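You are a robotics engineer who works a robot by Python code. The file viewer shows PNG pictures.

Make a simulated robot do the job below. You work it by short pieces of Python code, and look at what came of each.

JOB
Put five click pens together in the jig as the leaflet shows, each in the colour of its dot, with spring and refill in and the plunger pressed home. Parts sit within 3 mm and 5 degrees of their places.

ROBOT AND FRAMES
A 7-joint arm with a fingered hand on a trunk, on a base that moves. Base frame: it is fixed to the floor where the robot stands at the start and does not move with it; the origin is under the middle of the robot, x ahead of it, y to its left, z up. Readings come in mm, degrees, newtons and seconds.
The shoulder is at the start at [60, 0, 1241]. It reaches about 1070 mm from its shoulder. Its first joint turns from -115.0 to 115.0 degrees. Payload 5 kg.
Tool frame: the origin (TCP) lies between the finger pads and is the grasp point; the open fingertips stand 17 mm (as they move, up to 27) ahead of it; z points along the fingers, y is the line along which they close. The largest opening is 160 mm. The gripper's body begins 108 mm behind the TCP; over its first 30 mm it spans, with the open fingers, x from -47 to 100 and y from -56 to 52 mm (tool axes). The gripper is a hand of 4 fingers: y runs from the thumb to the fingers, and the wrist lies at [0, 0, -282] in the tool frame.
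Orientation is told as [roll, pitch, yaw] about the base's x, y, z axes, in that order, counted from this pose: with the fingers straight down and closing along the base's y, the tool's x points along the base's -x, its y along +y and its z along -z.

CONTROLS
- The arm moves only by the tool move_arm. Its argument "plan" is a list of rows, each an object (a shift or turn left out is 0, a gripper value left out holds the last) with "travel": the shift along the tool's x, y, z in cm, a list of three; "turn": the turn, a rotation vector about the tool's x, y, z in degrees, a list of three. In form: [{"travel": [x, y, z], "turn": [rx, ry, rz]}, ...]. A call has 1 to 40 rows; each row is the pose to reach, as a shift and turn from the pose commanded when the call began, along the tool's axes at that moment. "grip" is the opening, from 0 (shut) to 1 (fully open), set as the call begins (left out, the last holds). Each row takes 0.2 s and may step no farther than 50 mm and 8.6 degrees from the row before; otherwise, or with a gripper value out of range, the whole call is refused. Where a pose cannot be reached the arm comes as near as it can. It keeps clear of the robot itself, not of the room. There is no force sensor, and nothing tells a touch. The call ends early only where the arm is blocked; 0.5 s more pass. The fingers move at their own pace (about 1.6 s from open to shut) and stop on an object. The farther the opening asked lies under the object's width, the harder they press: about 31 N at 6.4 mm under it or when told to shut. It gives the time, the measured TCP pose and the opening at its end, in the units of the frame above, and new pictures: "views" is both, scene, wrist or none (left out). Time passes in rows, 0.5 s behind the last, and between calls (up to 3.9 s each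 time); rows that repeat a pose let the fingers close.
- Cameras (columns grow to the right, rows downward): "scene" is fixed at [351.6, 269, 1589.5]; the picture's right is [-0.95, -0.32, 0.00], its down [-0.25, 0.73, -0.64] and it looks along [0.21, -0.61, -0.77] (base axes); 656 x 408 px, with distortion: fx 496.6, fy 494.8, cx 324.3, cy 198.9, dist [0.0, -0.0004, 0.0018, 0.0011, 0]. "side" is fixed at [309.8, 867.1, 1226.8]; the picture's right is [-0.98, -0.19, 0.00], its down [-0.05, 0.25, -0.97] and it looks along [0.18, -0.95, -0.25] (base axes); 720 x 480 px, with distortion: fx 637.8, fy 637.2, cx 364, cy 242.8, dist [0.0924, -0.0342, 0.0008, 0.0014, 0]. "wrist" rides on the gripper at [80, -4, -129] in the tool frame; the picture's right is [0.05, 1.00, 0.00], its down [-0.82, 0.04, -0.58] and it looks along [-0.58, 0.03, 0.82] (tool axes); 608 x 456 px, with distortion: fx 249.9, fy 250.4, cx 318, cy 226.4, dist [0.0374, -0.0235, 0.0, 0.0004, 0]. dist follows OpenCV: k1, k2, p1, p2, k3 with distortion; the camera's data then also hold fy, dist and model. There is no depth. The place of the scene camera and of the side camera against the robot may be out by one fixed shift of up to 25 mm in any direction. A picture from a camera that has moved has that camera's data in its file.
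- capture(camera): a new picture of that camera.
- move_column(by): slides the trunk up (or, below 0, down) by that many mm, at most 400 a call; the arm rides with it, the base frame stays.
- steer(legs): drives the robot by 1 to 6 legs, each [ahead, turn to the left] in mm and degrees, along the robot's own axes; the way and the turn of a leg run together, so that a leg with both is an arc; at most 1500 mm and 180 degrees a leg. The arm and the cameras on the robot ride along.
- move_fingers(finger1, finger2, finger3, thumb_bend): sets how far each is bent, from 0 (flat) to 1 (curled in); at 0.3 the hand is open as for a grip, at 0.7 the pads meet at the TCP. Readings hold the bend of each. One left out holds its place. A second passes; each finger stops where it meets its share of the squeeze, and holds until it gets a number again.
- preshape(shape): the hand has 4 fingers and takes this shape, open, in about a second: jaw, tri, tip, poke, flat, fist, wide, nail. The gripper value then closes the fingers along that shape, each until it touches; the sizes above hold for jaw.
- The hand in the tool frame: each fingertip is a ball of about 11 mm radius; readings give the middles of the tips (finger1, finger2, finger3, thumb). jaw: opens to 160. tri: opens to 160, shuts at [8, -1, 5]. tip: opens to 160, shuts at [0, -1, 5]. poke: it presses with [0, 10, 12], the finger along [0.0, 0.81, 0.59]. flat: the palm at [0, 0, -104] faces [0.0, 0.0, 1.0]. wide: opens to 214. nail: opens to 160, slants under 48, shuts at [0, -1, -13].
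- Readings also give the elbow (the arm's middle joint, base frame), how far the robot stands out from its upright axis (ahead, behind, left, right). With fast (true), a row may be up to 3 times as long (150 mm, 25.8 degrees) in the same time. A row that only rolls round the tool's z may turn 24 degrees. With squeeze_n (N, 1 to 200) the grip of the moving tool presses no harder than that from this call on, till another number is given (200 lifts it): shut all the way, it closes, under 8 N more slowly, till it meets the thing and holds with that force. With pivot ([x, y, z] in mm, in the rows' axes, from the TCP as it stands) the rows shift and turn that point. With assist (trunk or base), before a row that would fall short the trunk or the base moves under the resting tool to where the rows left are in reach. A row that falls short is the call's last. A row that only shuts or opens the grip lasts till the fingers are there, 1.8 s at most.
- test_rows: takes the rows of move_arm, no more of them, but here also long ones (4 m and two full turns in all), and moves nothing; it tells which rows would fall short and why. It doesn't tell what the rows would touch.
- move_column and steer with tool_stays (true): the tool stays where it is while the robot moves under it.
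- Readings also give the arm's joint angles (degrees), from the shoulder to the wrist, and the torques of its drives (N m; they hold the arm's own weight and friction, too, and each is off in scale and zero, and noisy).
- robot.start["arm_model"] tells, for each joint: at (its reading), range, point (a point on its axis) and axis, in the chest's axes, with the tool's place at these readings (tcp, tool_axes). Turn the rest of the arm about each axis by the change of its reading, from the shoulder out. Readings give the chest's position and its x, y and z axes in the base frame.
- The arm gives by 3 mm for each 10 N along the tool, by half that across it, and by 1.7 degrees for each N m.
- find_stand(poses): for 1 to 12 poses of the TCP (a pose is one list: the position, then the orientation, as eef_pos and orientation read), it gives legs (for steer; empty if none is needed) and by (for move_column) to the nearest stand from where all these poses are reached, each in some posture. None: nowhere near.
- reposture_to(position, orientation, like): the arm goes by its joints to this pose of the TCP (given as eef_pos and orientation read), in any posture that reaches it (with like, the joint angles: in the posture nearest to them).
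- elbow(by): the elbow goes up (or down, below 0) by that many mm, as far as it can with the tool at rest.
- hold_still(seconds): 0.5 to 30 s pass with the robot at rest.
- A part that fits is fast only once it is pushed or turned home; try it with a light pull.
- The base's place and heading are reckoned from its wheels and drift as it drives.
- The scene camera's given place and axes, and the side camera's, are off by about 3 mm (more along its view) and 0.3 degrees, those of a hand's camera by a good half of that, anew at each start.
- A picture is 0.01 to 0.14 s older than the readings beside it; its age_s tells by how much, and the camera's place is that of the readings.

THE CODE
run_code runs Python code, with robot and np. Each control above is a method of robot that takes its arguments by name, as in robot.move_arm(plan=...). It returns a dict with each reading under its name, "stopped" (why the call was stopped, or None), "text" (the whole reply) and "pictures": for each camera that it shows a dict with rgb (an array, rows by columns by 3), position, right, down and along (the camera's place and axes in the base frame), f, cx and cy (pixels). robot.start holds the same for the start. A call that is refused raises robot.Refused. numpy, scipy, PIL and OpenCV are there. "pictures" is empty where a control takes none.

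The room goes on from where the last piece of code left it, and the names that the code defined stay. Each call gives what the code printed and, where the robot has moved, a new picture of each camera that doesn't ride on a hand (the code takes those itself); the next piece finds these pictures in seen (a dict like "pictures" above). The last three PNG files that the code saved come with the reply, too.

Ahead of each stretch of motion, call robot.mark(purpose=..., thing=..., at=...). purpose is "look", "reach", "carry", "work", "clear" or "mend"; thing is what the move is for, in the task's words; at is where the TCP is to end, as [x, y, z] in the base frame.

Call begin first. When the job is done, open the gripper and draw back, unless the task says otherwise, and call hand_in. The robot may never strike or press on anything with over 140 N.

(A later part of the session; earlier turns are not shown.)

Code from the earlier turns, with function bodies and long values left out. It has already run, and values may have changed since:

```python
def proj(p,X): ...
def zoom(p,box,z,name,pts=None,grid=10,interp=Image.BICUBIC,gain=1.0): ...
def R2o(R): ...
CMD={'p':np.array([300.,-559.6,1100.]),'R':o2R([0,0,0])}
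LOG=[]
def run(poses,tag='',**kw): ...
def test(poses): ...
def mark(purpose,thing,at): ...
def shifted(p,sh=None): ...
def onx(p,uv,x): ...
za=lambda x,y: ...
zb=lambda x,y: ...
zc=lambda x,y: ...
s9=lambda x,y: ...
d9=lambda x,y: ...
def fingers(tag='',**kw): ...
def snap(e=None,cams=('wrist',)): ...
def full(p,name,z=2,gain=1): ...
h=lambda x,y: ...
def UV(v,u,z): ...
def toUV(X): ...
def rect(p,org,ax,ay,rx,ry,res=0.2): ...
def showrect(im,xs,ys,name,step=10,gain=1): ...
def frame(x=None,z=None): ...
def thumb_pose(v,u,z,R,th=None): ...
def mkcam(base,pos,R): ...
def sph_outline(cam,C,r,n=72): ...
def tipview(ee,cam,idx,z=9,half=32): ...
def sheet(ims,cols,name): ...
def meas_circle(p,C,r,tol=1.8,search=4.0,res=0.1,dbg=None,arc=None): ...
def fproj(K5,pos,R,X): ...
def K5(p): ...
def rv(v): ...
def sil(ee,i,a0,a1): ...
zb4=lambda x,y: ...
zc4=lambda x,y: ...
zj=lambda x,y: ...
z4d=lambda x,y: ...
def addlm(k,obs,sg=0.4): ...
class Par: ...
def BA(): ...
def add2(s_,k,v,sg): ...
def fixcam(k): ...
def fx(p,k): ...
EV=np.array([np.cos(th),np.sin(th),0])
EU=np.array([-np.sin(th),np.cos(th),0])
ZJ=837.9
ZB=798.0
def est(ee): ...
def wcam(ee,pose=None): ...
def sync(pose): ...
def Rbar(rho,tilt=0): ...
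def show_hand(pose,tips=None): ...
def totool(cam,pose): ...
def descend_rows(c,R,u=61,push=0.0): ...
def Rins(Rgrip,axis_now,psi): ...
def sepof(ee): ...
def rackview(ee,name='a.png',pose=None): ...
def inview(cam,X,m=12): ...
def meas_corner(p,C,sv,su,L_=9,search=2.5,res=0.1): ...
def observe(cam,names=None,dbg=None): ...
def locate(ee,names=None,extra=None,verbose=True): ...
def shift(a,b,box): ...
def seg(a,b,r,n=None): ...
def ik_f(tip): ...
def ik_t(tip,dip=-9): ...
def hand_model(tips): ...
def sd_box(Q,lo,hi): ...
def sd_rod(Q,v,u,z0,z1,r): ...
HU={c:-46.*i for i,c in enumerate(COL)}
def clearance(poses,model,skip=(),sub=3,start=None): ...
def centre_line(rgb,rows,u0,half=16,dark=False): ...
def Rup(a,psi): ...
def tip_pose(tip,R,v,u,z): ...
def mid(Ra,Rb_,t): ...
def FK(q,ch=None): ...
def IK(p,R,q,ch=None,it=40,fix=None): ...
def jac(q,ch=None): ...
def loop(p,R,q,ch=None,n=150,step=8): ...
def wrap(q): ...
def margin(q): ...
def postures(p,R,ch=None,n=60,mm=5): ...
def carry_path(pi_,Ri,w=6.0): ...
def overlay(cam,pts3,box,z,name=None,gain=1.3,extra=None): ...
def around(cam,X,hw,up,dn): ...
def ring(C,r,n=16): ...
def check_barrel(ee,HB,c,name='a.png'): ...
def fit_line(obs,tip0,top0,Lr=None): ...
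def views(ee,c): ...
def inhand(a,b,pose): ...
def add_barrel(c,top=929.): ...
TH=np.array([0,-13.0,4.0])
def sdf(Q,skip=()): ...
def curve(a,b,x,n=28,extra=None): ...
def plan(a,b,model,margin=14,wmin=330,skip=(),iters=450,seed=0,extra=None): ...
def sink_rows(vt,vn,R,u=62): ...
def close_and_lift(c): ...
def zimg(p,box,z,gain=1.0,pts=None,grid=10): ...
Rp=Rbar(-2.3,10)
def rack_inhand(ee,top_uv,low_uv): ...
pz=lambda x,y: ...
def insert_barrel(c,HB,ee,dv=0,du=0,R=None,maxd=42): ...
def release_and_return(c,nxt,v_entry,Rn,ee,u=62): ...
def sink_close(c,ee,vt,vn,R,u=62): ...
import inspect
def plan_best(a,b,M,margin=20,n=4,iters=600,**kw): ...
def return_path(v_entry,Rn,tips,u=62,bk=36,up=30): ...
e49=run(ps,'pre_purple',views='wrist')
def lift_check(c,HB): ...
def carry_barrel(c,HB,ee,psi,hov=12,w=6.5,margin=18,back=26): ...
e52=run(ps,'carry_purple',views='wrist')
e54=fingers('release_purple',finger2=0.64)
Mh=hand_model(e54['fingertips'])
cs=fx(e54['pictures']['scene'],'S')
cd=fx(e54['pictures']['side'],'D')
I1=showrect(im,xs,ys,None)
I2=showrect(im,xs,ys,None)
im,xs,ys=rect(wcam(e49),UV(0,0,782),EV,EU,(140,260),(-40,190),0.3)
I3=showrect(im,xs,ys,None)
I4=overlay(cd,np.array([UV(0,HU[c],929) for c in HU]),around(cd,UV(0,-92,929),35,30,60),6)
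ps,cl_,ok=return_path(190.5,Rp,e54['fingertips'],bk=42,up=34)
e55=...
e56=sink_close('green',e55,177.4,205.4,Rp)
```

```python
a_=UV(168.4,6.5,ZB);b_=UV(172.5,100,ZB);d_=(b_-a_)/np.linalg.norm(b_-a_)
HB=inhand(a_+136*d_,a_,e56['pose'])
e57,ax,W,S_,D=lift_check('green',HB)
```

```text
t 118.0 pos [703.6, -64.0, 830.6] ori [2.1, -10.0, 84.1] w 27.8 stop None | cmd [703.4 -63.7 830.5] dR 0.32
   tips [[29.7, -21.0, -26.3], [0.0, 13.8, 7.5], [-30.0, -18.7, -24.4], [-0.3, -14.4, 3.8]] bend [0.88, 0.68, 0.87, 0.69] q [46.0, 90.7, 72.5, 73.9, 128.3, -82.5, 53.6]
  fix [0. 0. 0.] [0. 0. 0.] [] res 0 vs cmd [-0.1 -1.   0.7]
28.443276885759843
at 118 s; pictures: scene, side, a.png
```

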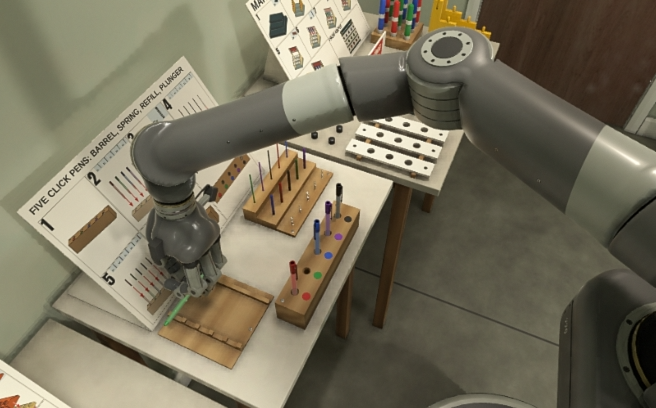

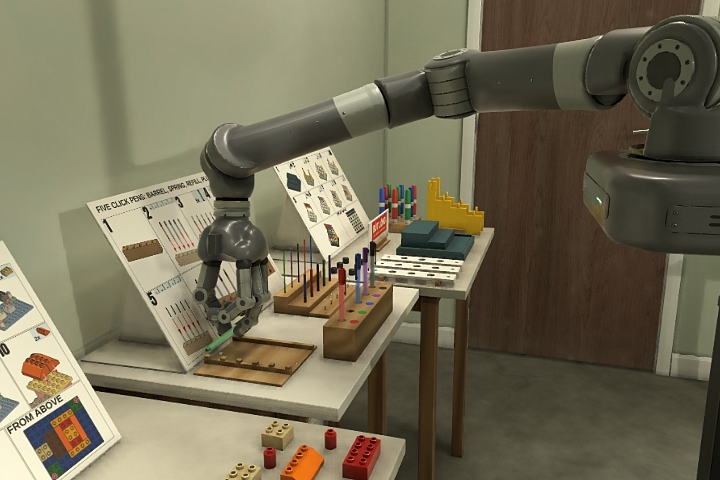

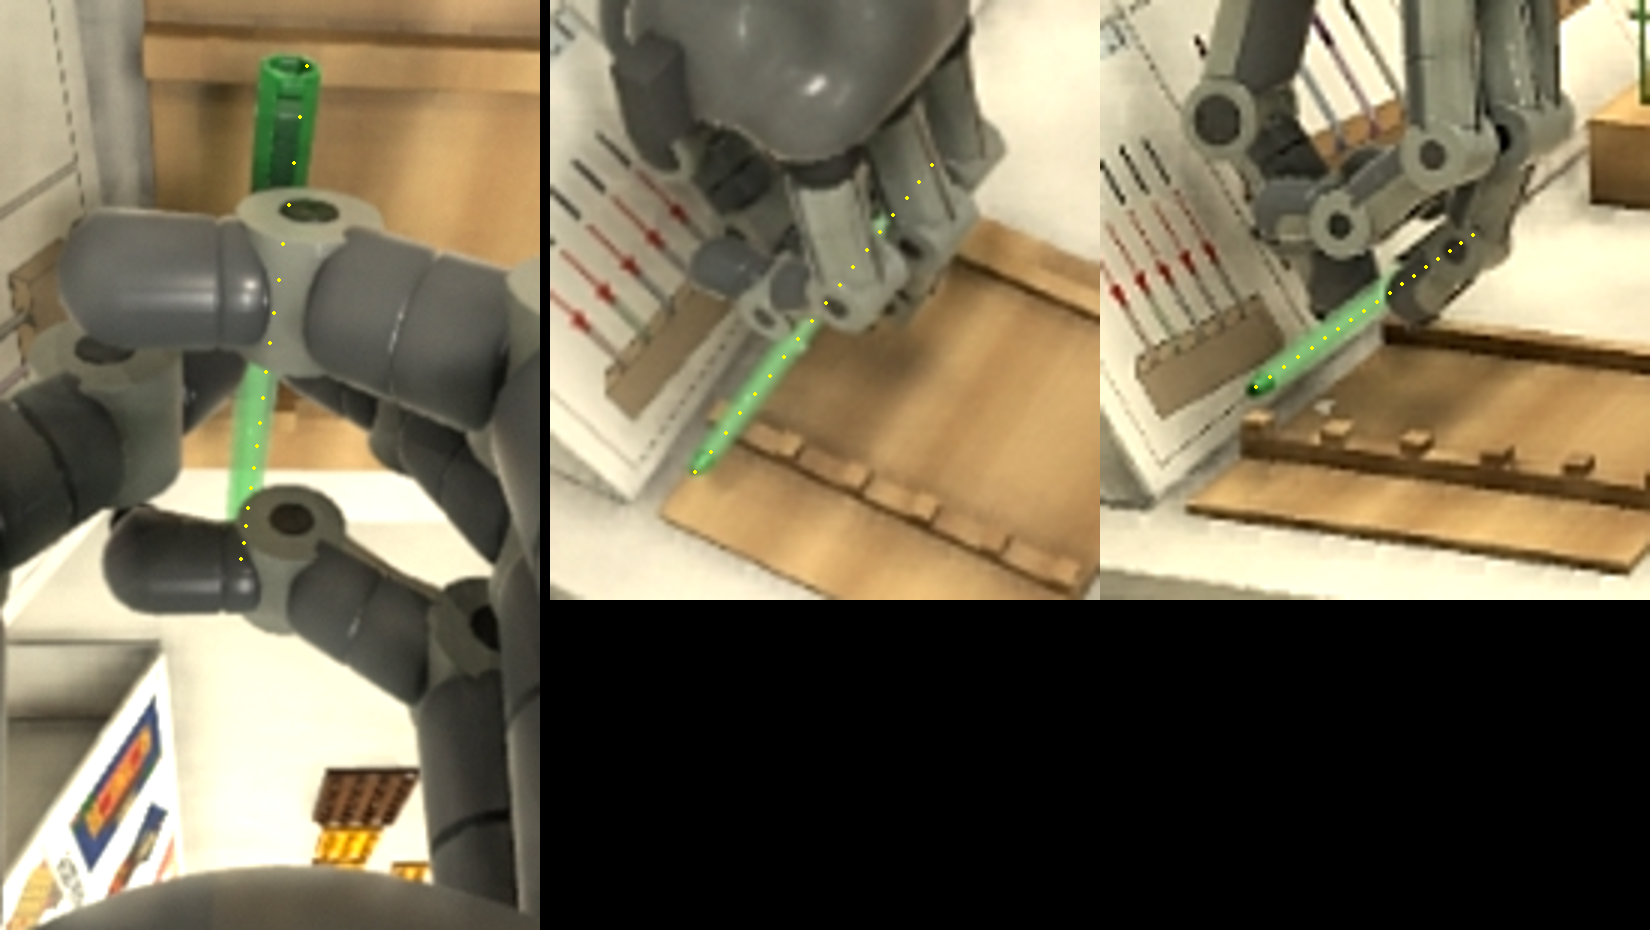

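```python
obs=[W(291,68,'top'),W(256,380),W(246,480),S_(696,471,'tip'),S_(800,332),D(1253,390,'tip'),D(1365,303)]
a_,b_=fit_line(obs,ax[0],ax[-1],136);HB=inhand(a_,b_,e57['pose']);print(HB)
HBp=dict(HB)
# barrel pivots about 1.4 deg in the carry each time: allow for it
pv=np.array([0,0,9.]);Rv=rv([0,-1.3,0]);g0=HB['tip']-HB['dir']*((HB['tip']-pv)@HB['dir'])
HBp={'tip':g0+Rv@(HB['tip']-g0),'top':g0+Rv@(HB['top']-g0),'dir':Rv@HB['dir']};print(HBp)
Mh=hand_model(e57['fingertips']);tipsO=[list(x) for x in e57['fingertips']];tipsO[1]=[0,21,7];Mo=hand_model(tipsO)
for psi in(-6,-3,0):
    Ri=Rup(HBp['dir'],psi);p0=tip_pose(HBp['tip'],Ri,0,HU['green'],ZJ)
    pp=[(p0+[0,0,z],Ri) for z in(0,-10,-20,-30,-39)]
    print(psi);clearance(pp,Mh,start=(p0+[0,0,12],Ri),skip=('jig',));clearance(pp[-1:],Mo,start=pp[-1],skip=('jig',))
ps,cl_,ok=carry_barrel('green',HBp,e57,-3)
for p,R in ps:print(np.round(toUV(p)),np.round(R2o(R)),np.round(toUV(p+R@HB['tip'])))
```

```text
res [-0.2 -0.  -0.8  0.4 -0.5  0.   1.7  0.6  0.4 -0.9 -0. ]
{'tip': array([-76.67856333,  -2.67409267,  23.00307772]), 'top': array([56.3137695 ,  2.20420321, -4.98189236]), 'dir': array([-0.97793987, -0.03587184,  0.20578343])}
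{'tip': array([-77.02292999,  -2.67409267,  21.26916056]), 'top': array([56.5700762 ,  2.20420321, -3.69136504]), 'dir': array([-0.98235684, -0.03587184,  0.18354361])}
-6
  clear: [('th-clip_red', 5.4, 4), ('f2-clip_blue', 6.7, 0), ('th-b_red', 8.2, 4), ('f2-b_blue', 9.5, 0), ('f1-clip_red', 10.7, 2), ('f1-b_red', 13.5, 2)]
  clear: [('f2-clip_blue', 2.3, 0), ('f2-b_blue', 5.1, 0), ('th-clip_red', 5.4, 0), ('th-b_red', 8.2, 0), ('f1-clip_red', 10.7, 0), ('f1-b_red', 13.5, 0)]
-3
  clear: [('f2-clip_blue', 5.0, 0), ('th-clip_red', 6.7, 4), ('f2-b_blue', 7.8, 0), ('th-b_red', 9.5, 4), ('f1-clip_red', 12.5, 2), ('f1-b_red', 15.3, 2)]
  clear: [('f2-clip_blue', 0.7, 0), ('f2-b_blue', 3.5, 0), ('th-clip_red', 6.7, 0), ('th-b_red', 9.5, 0), ('f1-clip_red', 12.5, 0), ('f1-b_red', 15.3, 0)]
0
  clear: [('f2-clip_blue', 3.1, 0), ('f2-b_blue', 5.9, 0), ('th-clip_red', 8.0, 4), ('th-b_red', 10.8, 4), ('f1-clip_red', 14.3, 2), ('f1-b_red', 17.1, 2)]
  clear: [('f2-clip_blue', -0.9, 0), ('f2-b_blue', 1.9, 0), ('th-clip_red', 8.1, 0), ('th-b_red', 10.8, 0), ('f1-clip_red', 14.3, 0), ('f1-b_red', 17.1, 0)]
  best len 281 clr 14.6 wrist 312
22
  clear: [('f2-clip_blue', 5.4, 21), ('th-clip_red', 6.7, 21), ('f2-b_blue', 8.2, 21), ('th-b_red', 9.5, 21), ('barrel-jig', 11.1, 21), ('f3-clip_red', 16.1, 19)]
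every row is in reach
[169.  57. 836.] [ 1. -8. 86.] [169. 136. 824.]
[161.  48. 848.] [-3. -4. 90.] [157. 126. 831.]
[154.  40. 859.] [-6. -0. 94.] [146. 116. 836.]
[148.  32. 870.] [-9.  4. 98.] [137. 106. 841.]
[142.  24. 880.] [-11.   9. 101.] [128.  95. 846.]
[136.  17. 890.] [-13.  13. 104.] [119.  85. 851.]
[130.   9. 900.] [-15.  18. 107.] [111.  74. 855.]
[123.   2. 909.] [-17.  23. 111.] [104.  62. 860.]
[117.  -4. 918.] [-19.  28. 114.] [ 97.  51. 864.]
[110. -11. 927.] [-20.  33. 117.] [ 91.  40. 868.]
[104. -17. 936.] [-21.  38. 120.] [ 85.  28. 872.]
[ 96. -23. 944.] [-22.  43. 123.] [ 79.  17. 876.]
[ 89. -29. 951.] [-22.  48. 126.] [ 73.   5. 880.]
[ 80. -34. 958.] [-22.  53. 130.] [ 67.  -6. 884.]
[ 71. -39. 964.] [-22.  59. 135.] [ 61. -16. 888.]
[ 61. -44. 969.] [-20.  64. 140.] [ 54. -26. 891.]
[ 49. -47. 972.] [-17.  69. 146.] [ 46. -35. 893.]
[ 34. -50. 973.] [-10.  73. 156.] [ 36. -43. 894.]
[ 13. -49. 969.] [  2.  78. 171.] [ 19. -48. 889.]
[ -7. -46. 952.] [  11.   79. -177.] [  2. -46. 872.]
[ -7. -46. 935.] [  11.   79. -177.] [  2. -46. 856.]
[ -7. -46. 930.] [  11.   79. -177.] [  2. -46. 850.]
at 118 s; pictures: scene, side
```

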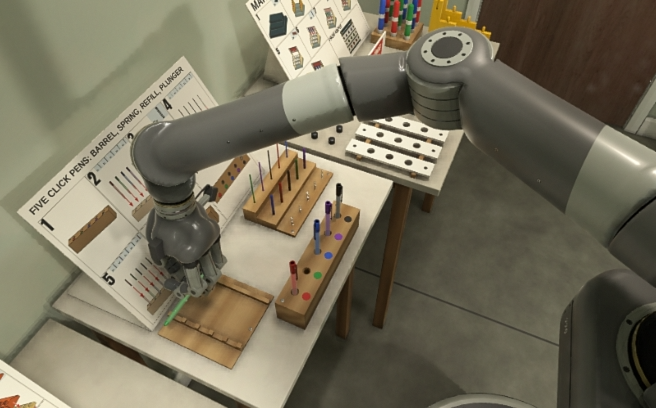

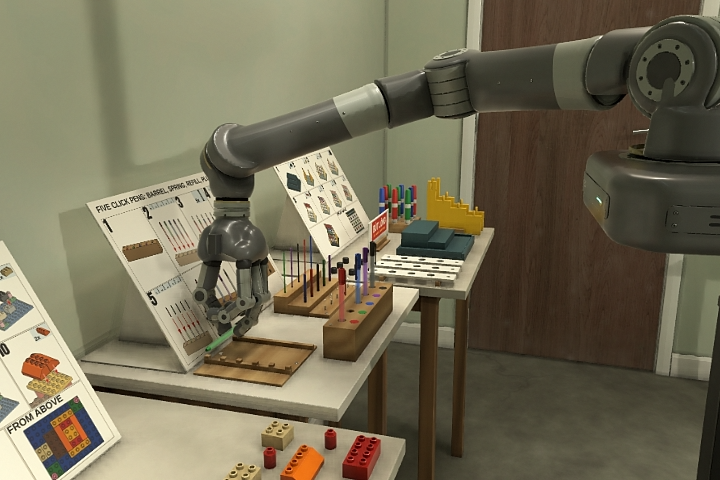

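```python
ps,cl_,ok=carry_barrel('green',HBp,e57,-6)
if ok and cl_>4.5:
    mark('carry','green barrel',ps[-1][0]-[0,0,51])
    e58=run(ps,'carry_green',views='wrist');snap(e58,('side','scene'));print(sepof(e58))
    ax=check_barrel(e58,HBp,'green')
```

```text
best len 282 clr 14.6 wrist 309
22
  clear: [('th-clip_red', 5.5, 21), ('f2-clip_blue', 7.0, 21), ('th-b_red', 8.3, 21), ('f2-b_blue', 9.8, 21), ('barrel-jig', 11.1, 21), ('f3-clip_red', 15.4, 18)]
every row is in reach
t 122.8 pos [513.3, -152.0, 930.2] ori [10.5, 79.1, 178.9] w 27.8 stop None | cmd [ 514.2 -151.7  929.6] dR 0.17
   tips [[29.7, -21.0, -26.3], [0.0, 13.8, 7.5], [-30.0, -18.7, -24.4], [-0.3, -14.4, 3.8]] bend [0.88, 0.68, 0.87, 0.69] q [72.2, 80.0, 27.6, 142.2, -5.5, -106.5, 74.5]
28.443276885759843
  fix [ 0.66 -0.76  0.33] [-0.01 -0.01 -0.01] ['d_red', 'd_green'] res 0.5 vs cmd [-0.  -1.4  1.4]
  tip [-0.2 -1.3 13.4] top [ 1.000e-01 -1.500e+00  1.514e+02]
at 123 s; pictures: scene, side, a.png
```

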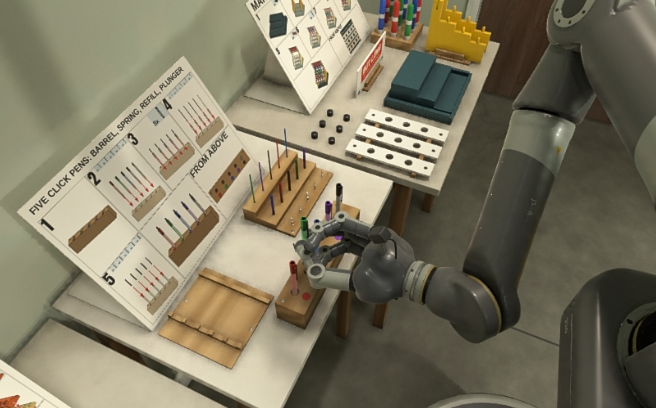

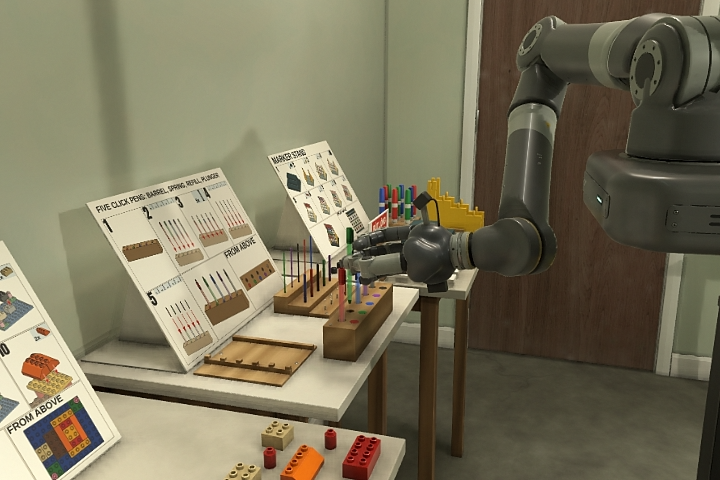

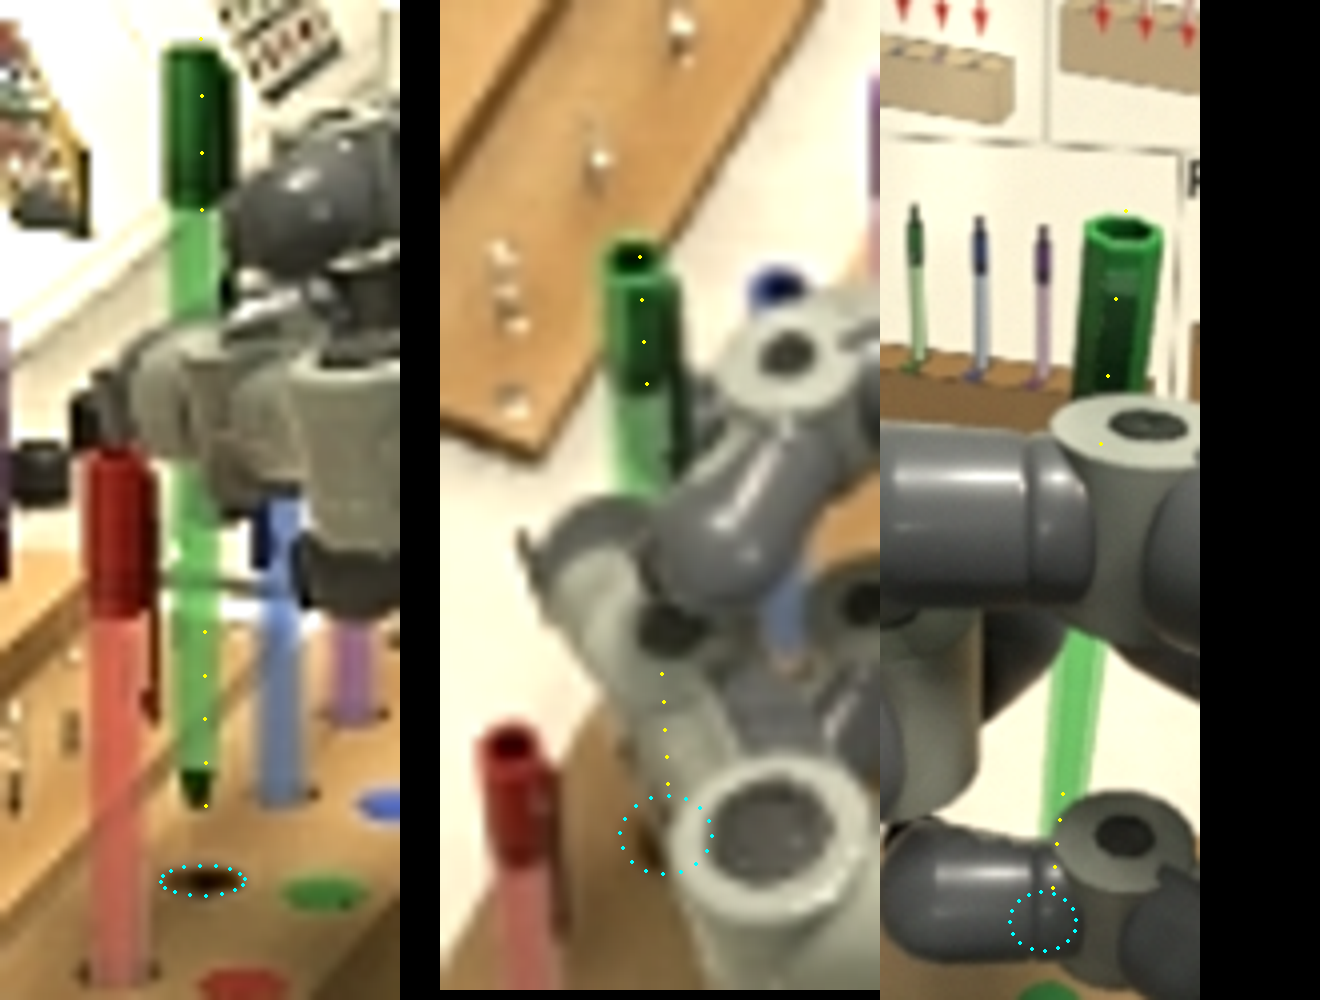

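```python
D,S_,W=views(e58,'green')
obs=[D(198,808,'tip'),D(196,650),D(194,260),S_(634,258,'top'),S_(642,470),W(1123,230,'top'),W(1082,660),W(1066,790)]
a_,b_=fit_line(obs,ax[0],ax[-1],136);print(np.round(toUV(a_),1),np.round(toUV(b_),1))
HB=inhand(a_,b_,e58['pose']);print(HB)
Ri=Rup(HB['dir'],-6)
ps=insert_barrel('green',HB,e58,R=Ri,dv=0.3,du=0.3);test(ps)
```

```text
res [-0.3 -0.3 -0.1 -0.2 -0.7  0.9 -0.4  0.6  0.   1.6 -1.2  0.2]
[  1.9 -48.6 850.6] [  1.5 -47.8 986.7]
{'tip': array([-77.38070703,  -1.57819841,  23.57543199]), 'top': array([56.23908309,  2.27931269, -2.12154208]), 'dir': array([-0.98161089, -0.02833843,  0.18877765])}
  depth 40.5
  clear: [('f3-jig', 3.5, 7), ('th-clip_red', 5.3, 0), ('f2-clip_blue', 6.8, 0), ('th-b_red', 8.1, 0), ('f2-b_blue', 9.6, 0), ('f1-clip_red', 11.2, 7)]
every row is in reach
at 123 s; pictures: scene, side
```

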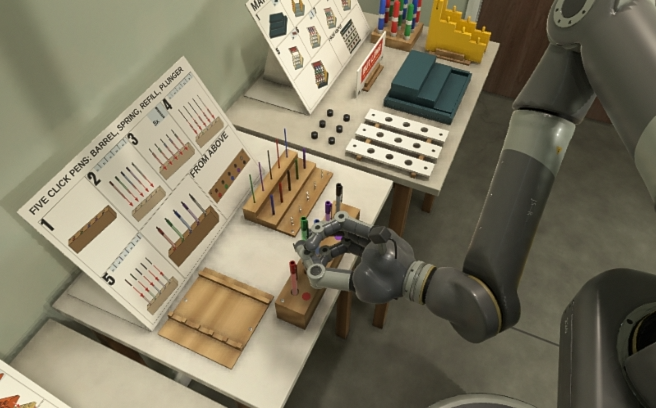

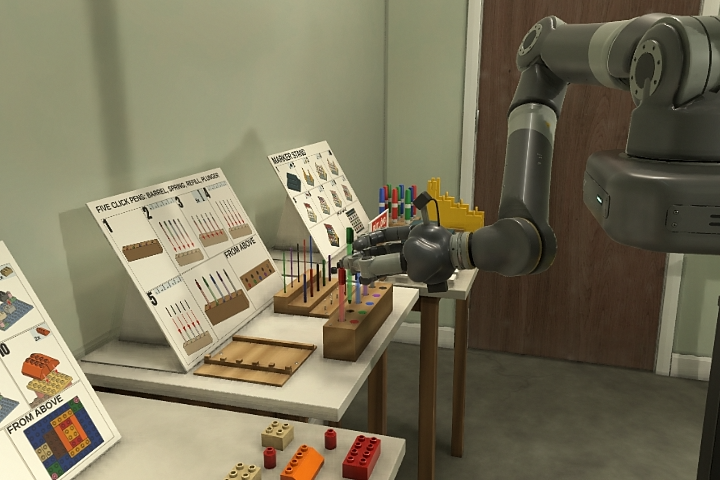

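```python
e59=run(ps,'ins_green',views='wrist');snap(e59,('side','scene'));print(sepof(e59),e59['joint torques'],e58['joint torques'])
ax=check_barrel(e59,HB,'green')
```

```text
t 124.8 pos [511.6, -148.9, 876.1] ori [10.4, 79.1, 178.8] w 27.8 stop None | cmd [ 512.9 -150.5  877.9] dR 0.37
   tips [[29.7, -21.0, -26.3], [0.0, 13.8, 7.5], [-30.0, -18.7, -24.4], [-0.3, -14.4, 3.8]] bend [0.88, 0.68, 0.87, 0.69] q [70.6, 87.3, 24.2, 135.8, -8.3, -108.2, 75.3]
28.443276885759843 [0.75, -15.84, 6.96, 5.2, -1.53, -1.46, 0.01] [0.09, -14.82, 6.29, 3.87, -1.82, -1.47, -0.07]
  fix [0. 0. 0.] [0. 0. 0.] [] res 0 vs cmd [-1.2  1.5 -0.7]
  tip [ -0.8   1.4 -41.1] top [-1.   2.2 96.9]
at 125 s; pictures: scene, side, a.png
```

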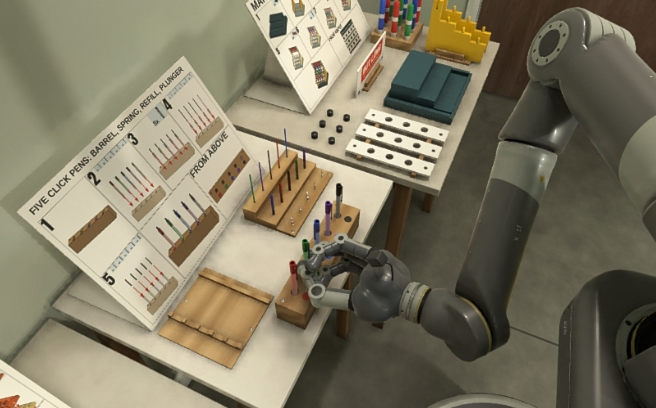

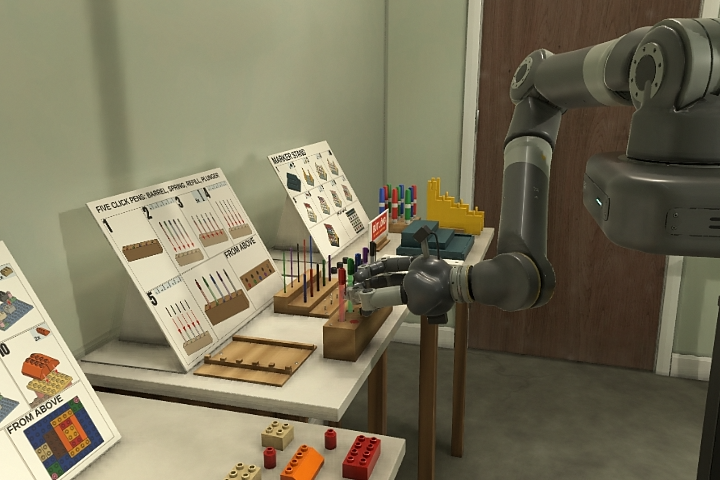

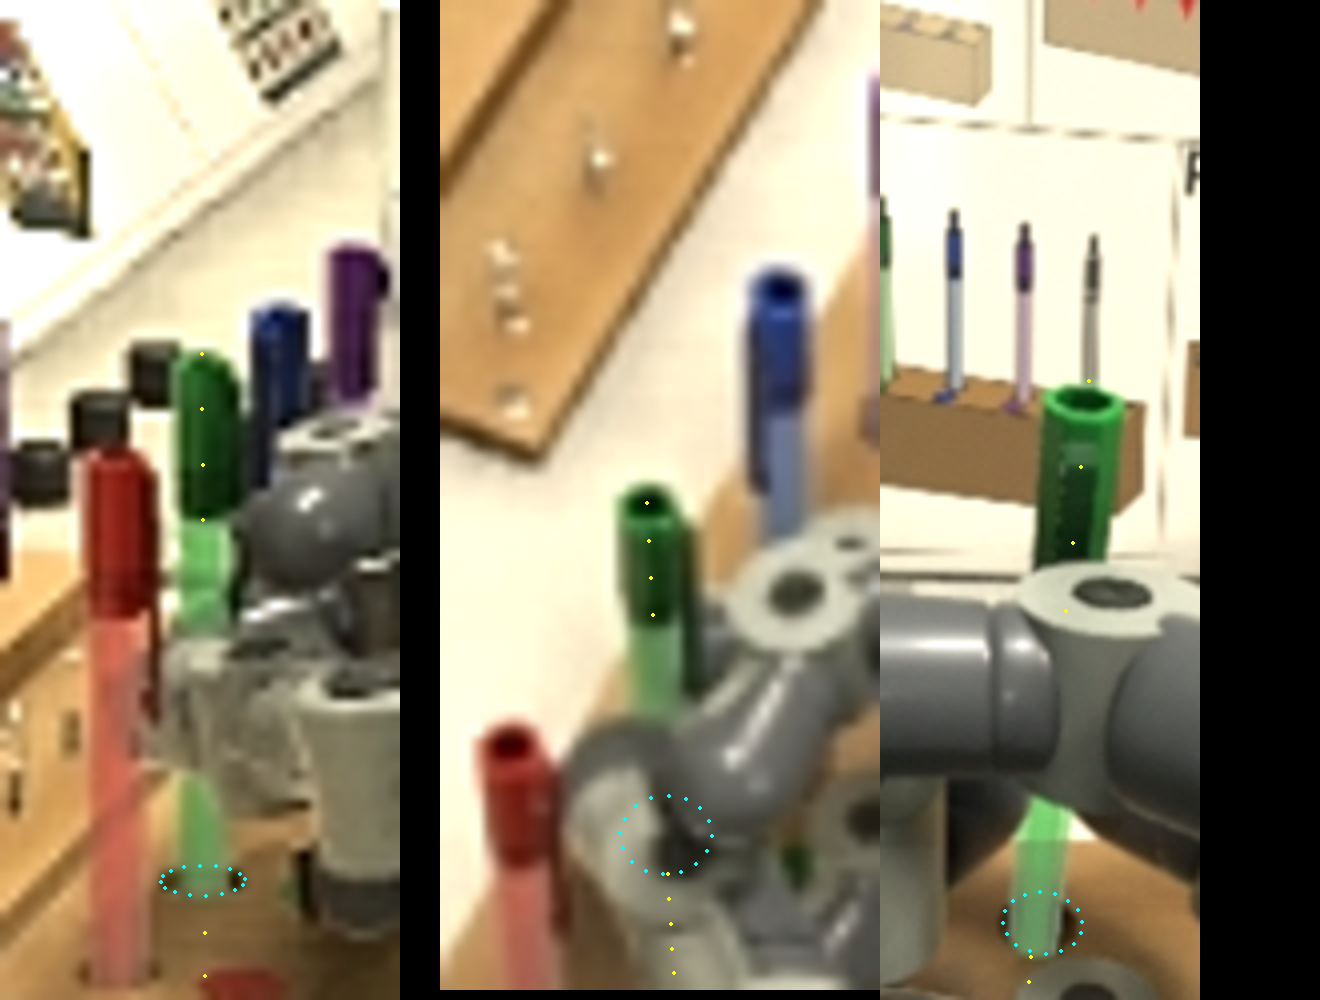

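```python
mark('clear','green barrel',CMD['p']-EV*38+[0,0,30])
e60=fingers('release_green',finger2=0.64);add_barrel('green');snap(e60,('wrist','side','scene'))
print([ (i,e['tag']) for i,e in enumerate(LOG) if e.get('pictures') and 'wrist' in e['pictures']])
full(e52['pictures']['wrist'],'a.png',2.5,1.2)
```

```text
t 126.0 pos [511.7, -148.8, 876.2] ori [10.3, 79.1, 178.6] w 28.0 stop None | cmd [ 512.9 -150.5  877.9] dR 0.36
   tips [[29.7, -21.0, -26.3], [-0.4, 20.7, 7.0], [-30.0, -18.7, -24.4], [-0.3, -14.4, 3.8]] bend [0.88, 0.65, 0.87, 0.7] q [70.6, 87.2, 24.2, 135.9, -8.3, -108.1, 75.3]
[(0, 'hover_blue'), (1, 'pinch'), (2, 'curl'), (3, 'pre_blue'), (4, 'pre_blue2'), (5, 'refix'), (8, 'settle'), (9, 'down_blue'), (10, 'relax'), (11, 'close_blue'), (13, 'lift'), (14, 'down'), (15, 'close_blue'), (16, 'up2'), (17, 'lift_blue'), (19, 'pre'), (20, 'down'), (21, 'close_blue'), (22, 'lift_blue'), (24, 'pre'), (25, 'down'), (26, 'down2'), (27, 'close_blue'), (28, 'unload'), (29, 'lift_blue'), (30, 'creep'), (31, 'over_blue'), (32, 'in_blue'), (33, 'release'), (34, 'pre_black'), (35, 'thumb'), (36, 'down_black'), (37, 'close_black'), (38, 'lift_black'), (40, 'down_black'), (41, 'close_black'), (42, 'lift_black'), (43, 'creep'), (44, 'over_black'), (45, 'in_black'), (47, 'pre_red'), (48, 'down_red'), (49, 'close_red'), (50, 'lift_red'), (51, 'carry_red'), (52, 'ins_red'), (54, 'pre_purple'), (55, 'down_purple'), (56, 'close_purple'), (57, 'lift_purple'), (58, 'carry_purple'), (59, 'ins_purple'), (60, 'release_purple'), (61, 'pre_green'), (62, 'down_green'), (63, 'close_green'), (64, 'lift_green'), (65, 'carry_green'), (66, 'ins_green'), (67, 'release_green')]
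at 126 s; pictures: scene, side, a.png
```

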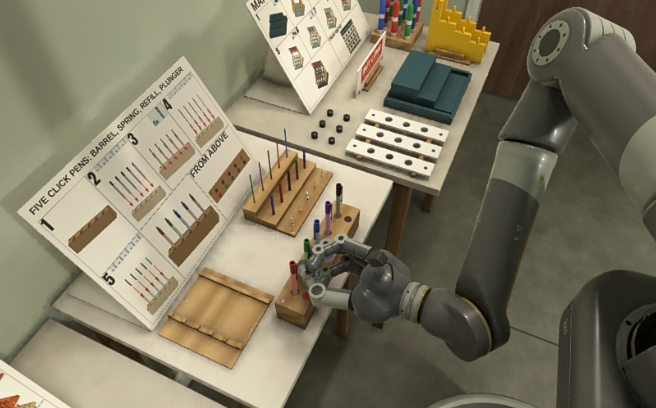

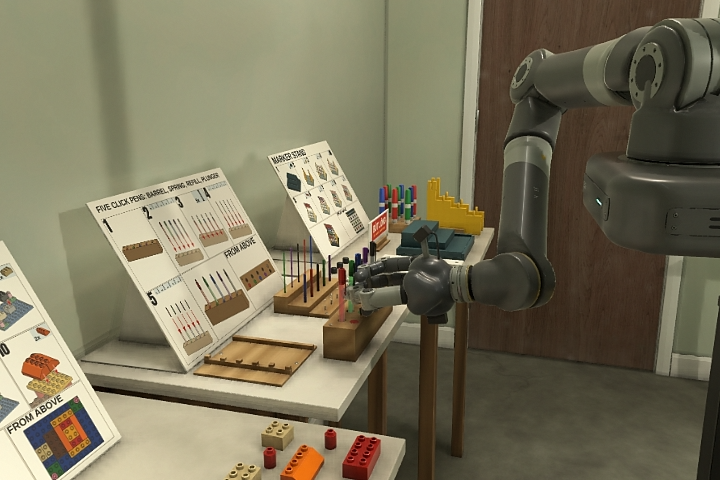

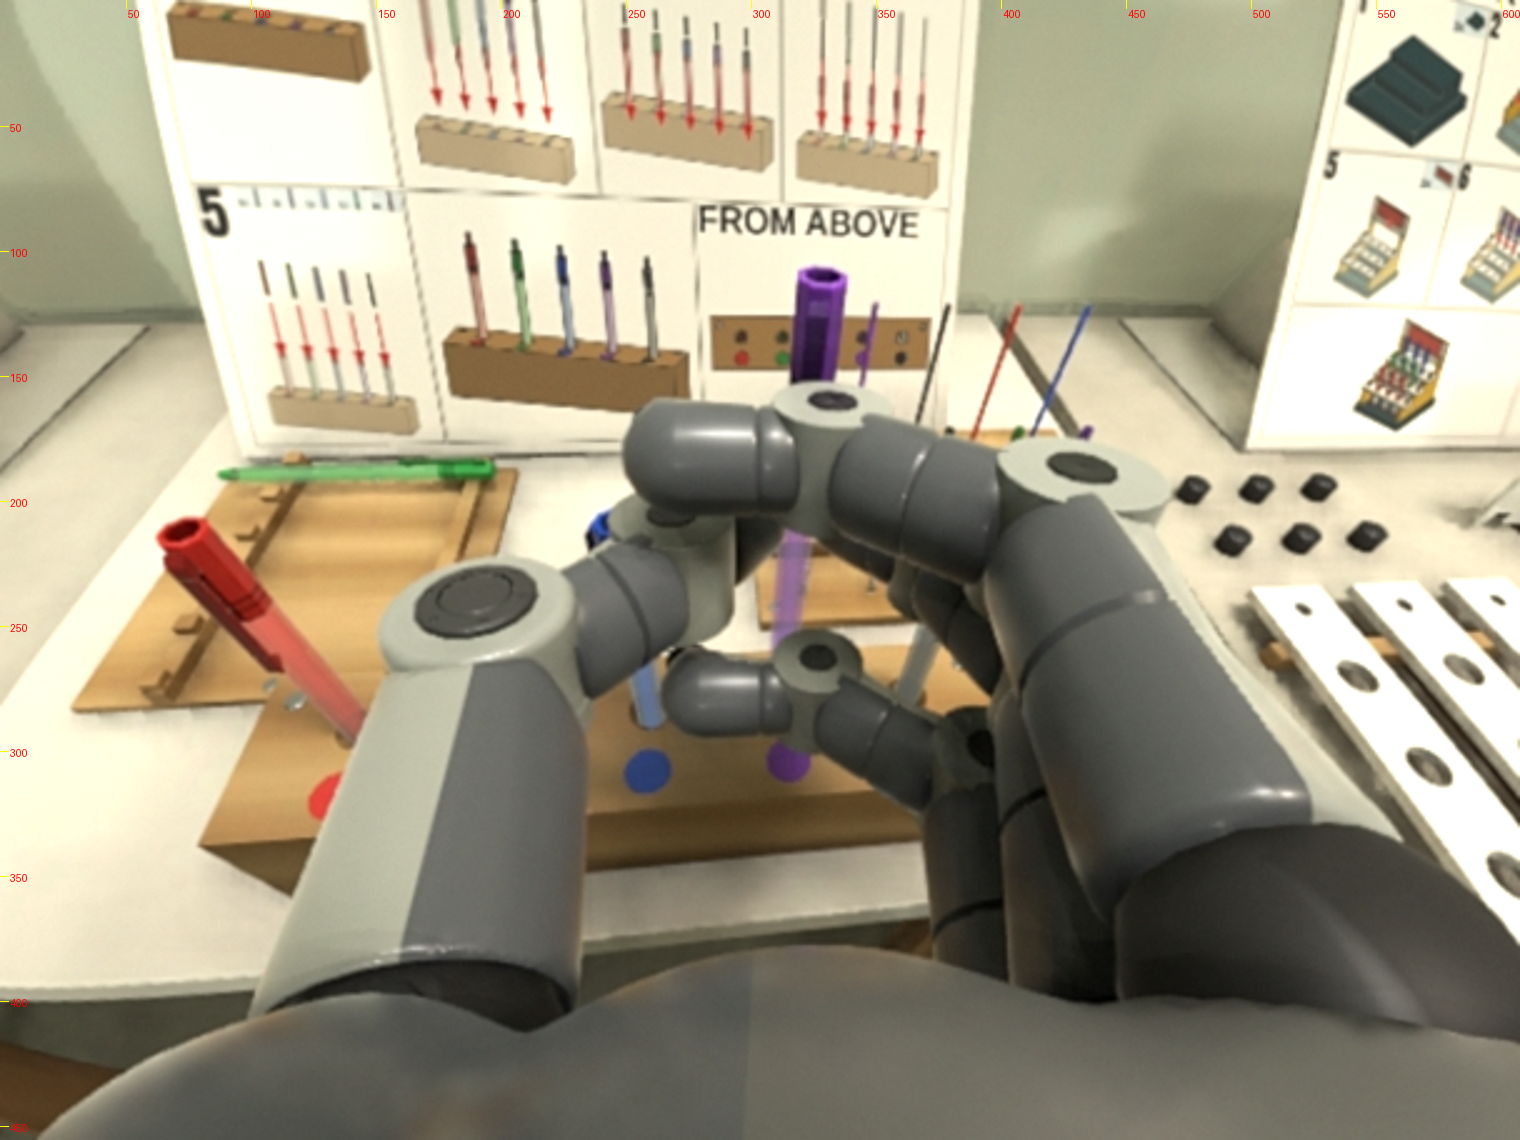

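```python
ims=[]
for i in (44,45,58,59,31,32):
    e=LOG[i];c=wcam(e);P=np.array([UV(89,-159.6-36*k,z) for k in range(5) for z in(788.5,814)])
    uv=proj(c,P);b=(int(uv[:,0].min()-12),int(uv[:,1].min()-14),int(uv[:,0].max()+12),int(uv[:,1].max()+14))
    b=(b[0],b[1],b[0]+170,b[1]+60)
    ims.append(overlay(c,P,b,5,gain=1.1))
sheet(ims,2,'a.png')
zoom(e58['pictures']['wrist'],(140,0,480,200),5,'b.png',grid=0)
```

```text
at 126 s; pictures: a.png, b.png
```

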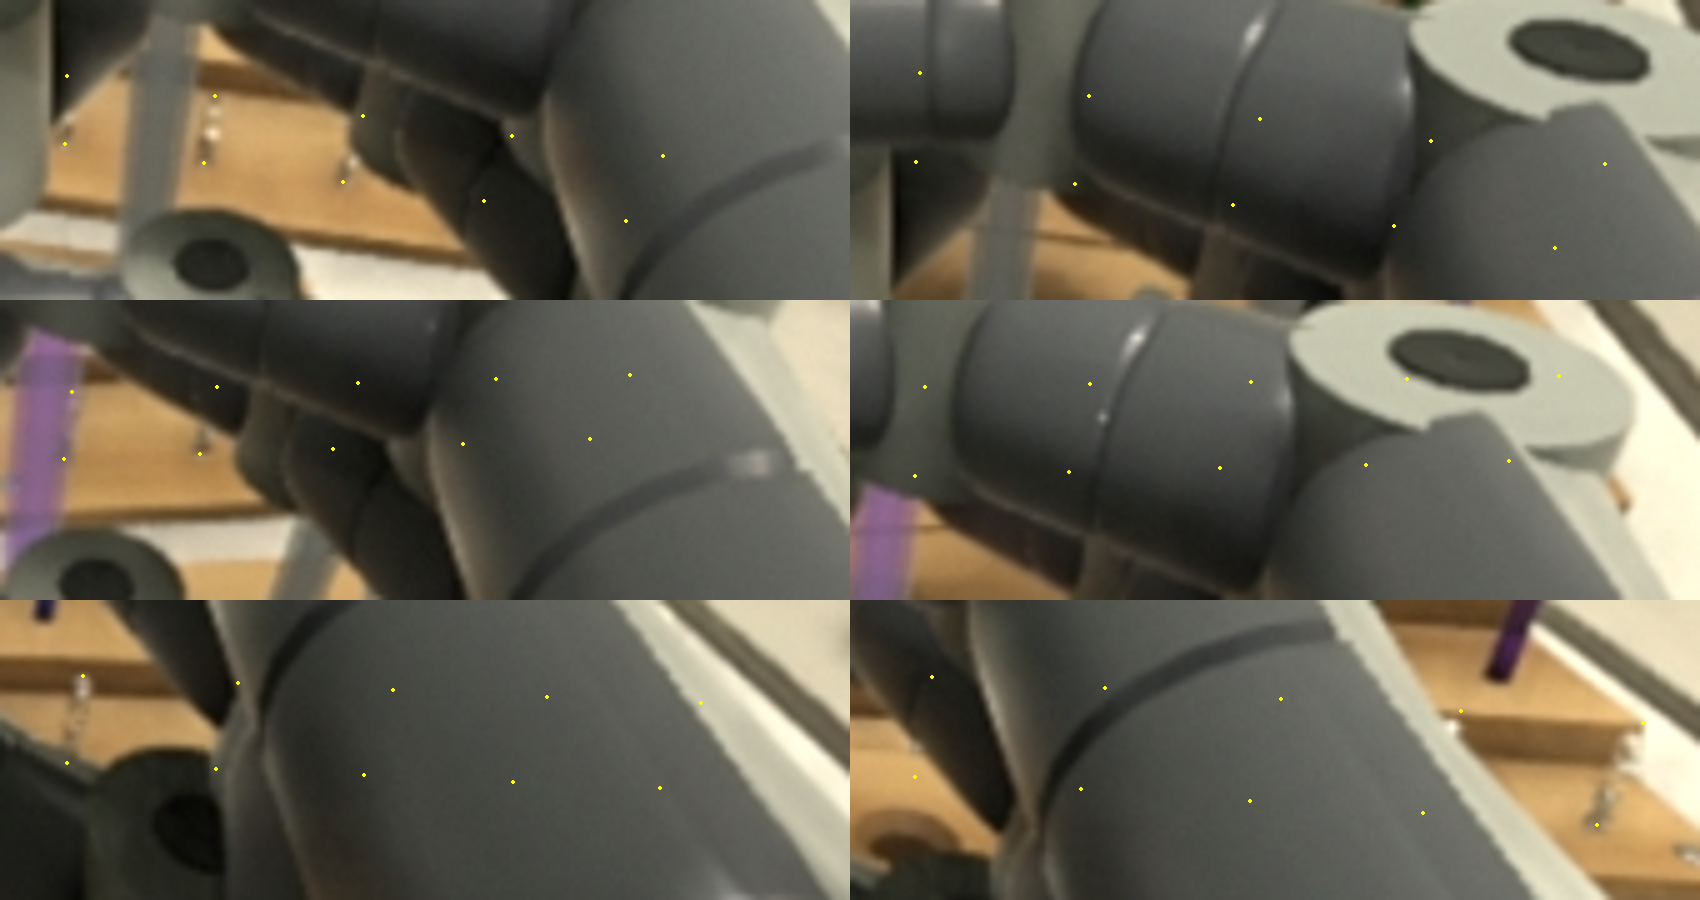

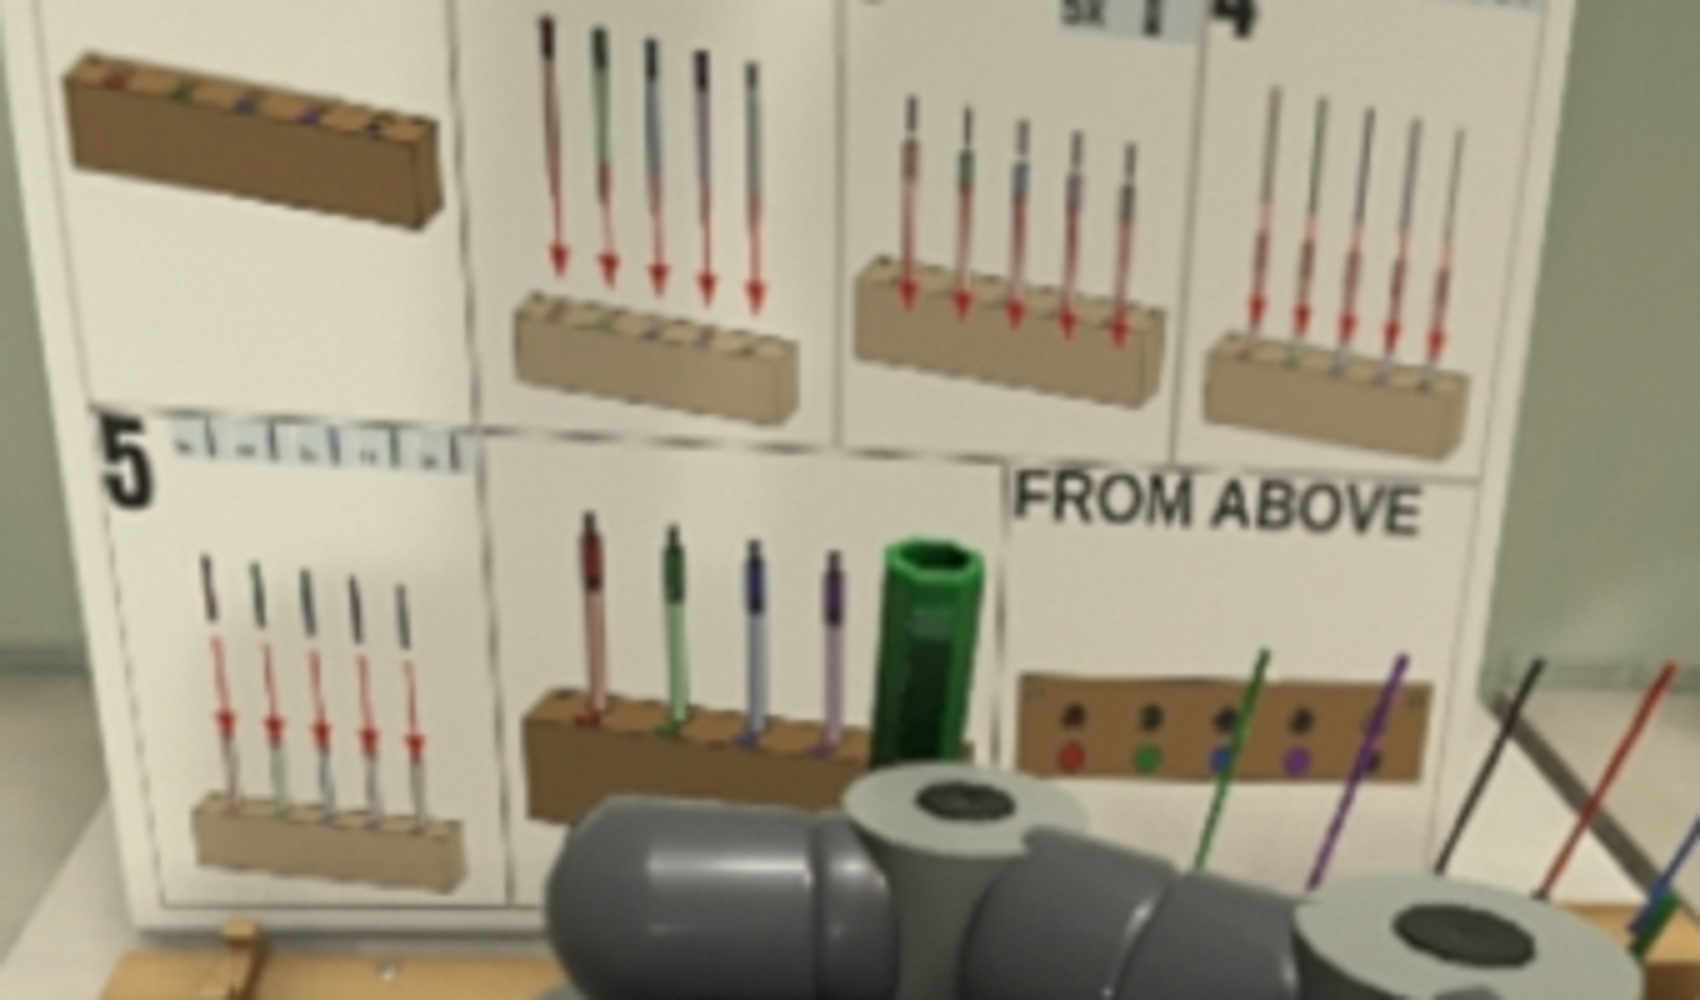

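```python
ims=[]
for i,k in ((44,1),(44,2),(32,4),(31,0),(51,0),(52,0),(65,0),(66,0),(65,1),(0,0)):
    e=LOG[i];c=wcam(e);P=np.array([UV(89,-159.6-36*k,z) for z in(788.5,814)])
    uv=proj(c,P).mean(0)
    if not(10<uv[0]<600 and 10<uv[1]<440):print(i,k,'out');continue
    b=(int(uv[0]-12),int(uv[1]-16),int(uv[0]+12),int(uv[1]+16));ims.append(overlay(c,P,b,14,gain=1.0))
sheet(ims,5,'a.png')
cs=fx(e60['pictures']['scene'],'S');cd=fx(e60['pictures']['side'],'D')
P=np.array([UV(89,-159.6-36*k,z) for k in range(5) for z in(788.5,814)])
sheet([overlay(cs,P,around(cs,P[4],40,45,40),11,gain=1),overlay(fx(e55['pictures']['side'],'D') if 'side' in e55['pictures'] else fx(e57['pictures']['side'],'D'),P,around(cd,P[4],40,45,40),11,gain=1)],2,'b.png')
bt=sorted({(e['bend'][j],tuple(e['fingertips'][j][1:])) for e in LOG for j in (0,1,2)});print(bt[::3])
bt=sorted({(e['bend'][3],tuple(e['fingertips'][3][1:])) for e in LOG});print(bt[::3])
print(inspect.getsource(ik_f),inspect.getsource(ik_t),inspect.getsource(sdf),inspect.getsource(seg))
```

```text
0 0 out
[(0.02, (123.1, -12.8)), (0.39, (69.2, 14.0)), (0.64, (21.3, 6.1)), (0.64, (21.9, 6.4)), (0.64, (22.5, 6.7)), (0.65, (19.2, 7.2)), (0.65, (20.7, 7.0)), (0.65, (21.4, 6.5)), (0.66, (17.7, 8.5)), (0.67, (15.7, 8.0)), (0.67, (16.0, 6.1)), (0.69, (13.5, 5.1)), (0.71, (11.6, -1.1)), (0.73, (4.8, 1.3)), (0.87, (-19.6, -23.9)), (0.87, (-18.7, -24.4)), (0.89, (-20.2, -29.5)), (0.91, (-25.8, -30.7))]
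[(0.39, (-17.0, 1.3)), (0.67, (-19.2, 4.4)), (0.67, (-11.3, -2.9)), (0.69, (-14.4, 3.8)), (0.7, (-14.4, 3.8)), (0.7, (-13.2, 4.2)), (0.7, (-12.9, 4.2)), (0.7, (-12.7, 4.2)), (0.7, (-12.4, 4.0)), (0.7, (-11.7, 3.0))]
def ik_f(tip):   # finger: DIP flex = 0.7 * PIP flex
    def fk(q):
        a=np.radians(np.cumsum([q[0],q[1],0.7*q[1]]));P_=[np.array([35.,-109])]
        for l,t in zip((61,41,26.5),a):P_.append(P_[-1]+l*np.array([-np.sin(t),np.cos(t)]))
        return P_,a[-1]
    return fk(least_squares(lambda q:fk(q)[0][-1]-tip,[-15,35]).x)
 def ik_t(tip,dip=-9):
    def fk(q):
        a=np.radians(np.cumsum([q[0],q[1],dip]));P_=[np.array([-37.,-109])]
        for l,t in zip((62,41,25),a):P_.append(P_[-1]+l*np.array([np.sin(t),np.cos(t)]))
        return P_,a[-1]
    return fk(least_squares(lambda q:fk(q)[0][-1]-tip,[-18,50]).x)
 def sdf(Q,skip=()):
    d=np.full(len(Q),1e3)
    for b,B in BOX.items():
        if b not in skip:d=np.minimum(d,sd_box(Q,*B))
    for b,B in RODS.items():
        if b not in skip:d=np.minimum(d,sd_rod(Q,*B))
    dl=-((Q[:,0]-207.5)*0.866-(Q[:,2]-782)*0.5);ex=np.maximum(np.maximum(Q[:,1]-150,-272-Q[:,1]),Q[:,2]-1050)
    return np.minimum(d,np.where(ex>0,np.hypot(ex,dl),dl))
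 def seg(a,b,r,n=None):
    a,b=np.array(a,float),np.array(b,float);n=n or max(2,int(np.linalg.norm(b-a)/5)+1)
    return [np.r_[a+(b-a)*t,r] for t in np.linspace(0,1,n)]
at 126 s; pictures: a.png, b.png
```

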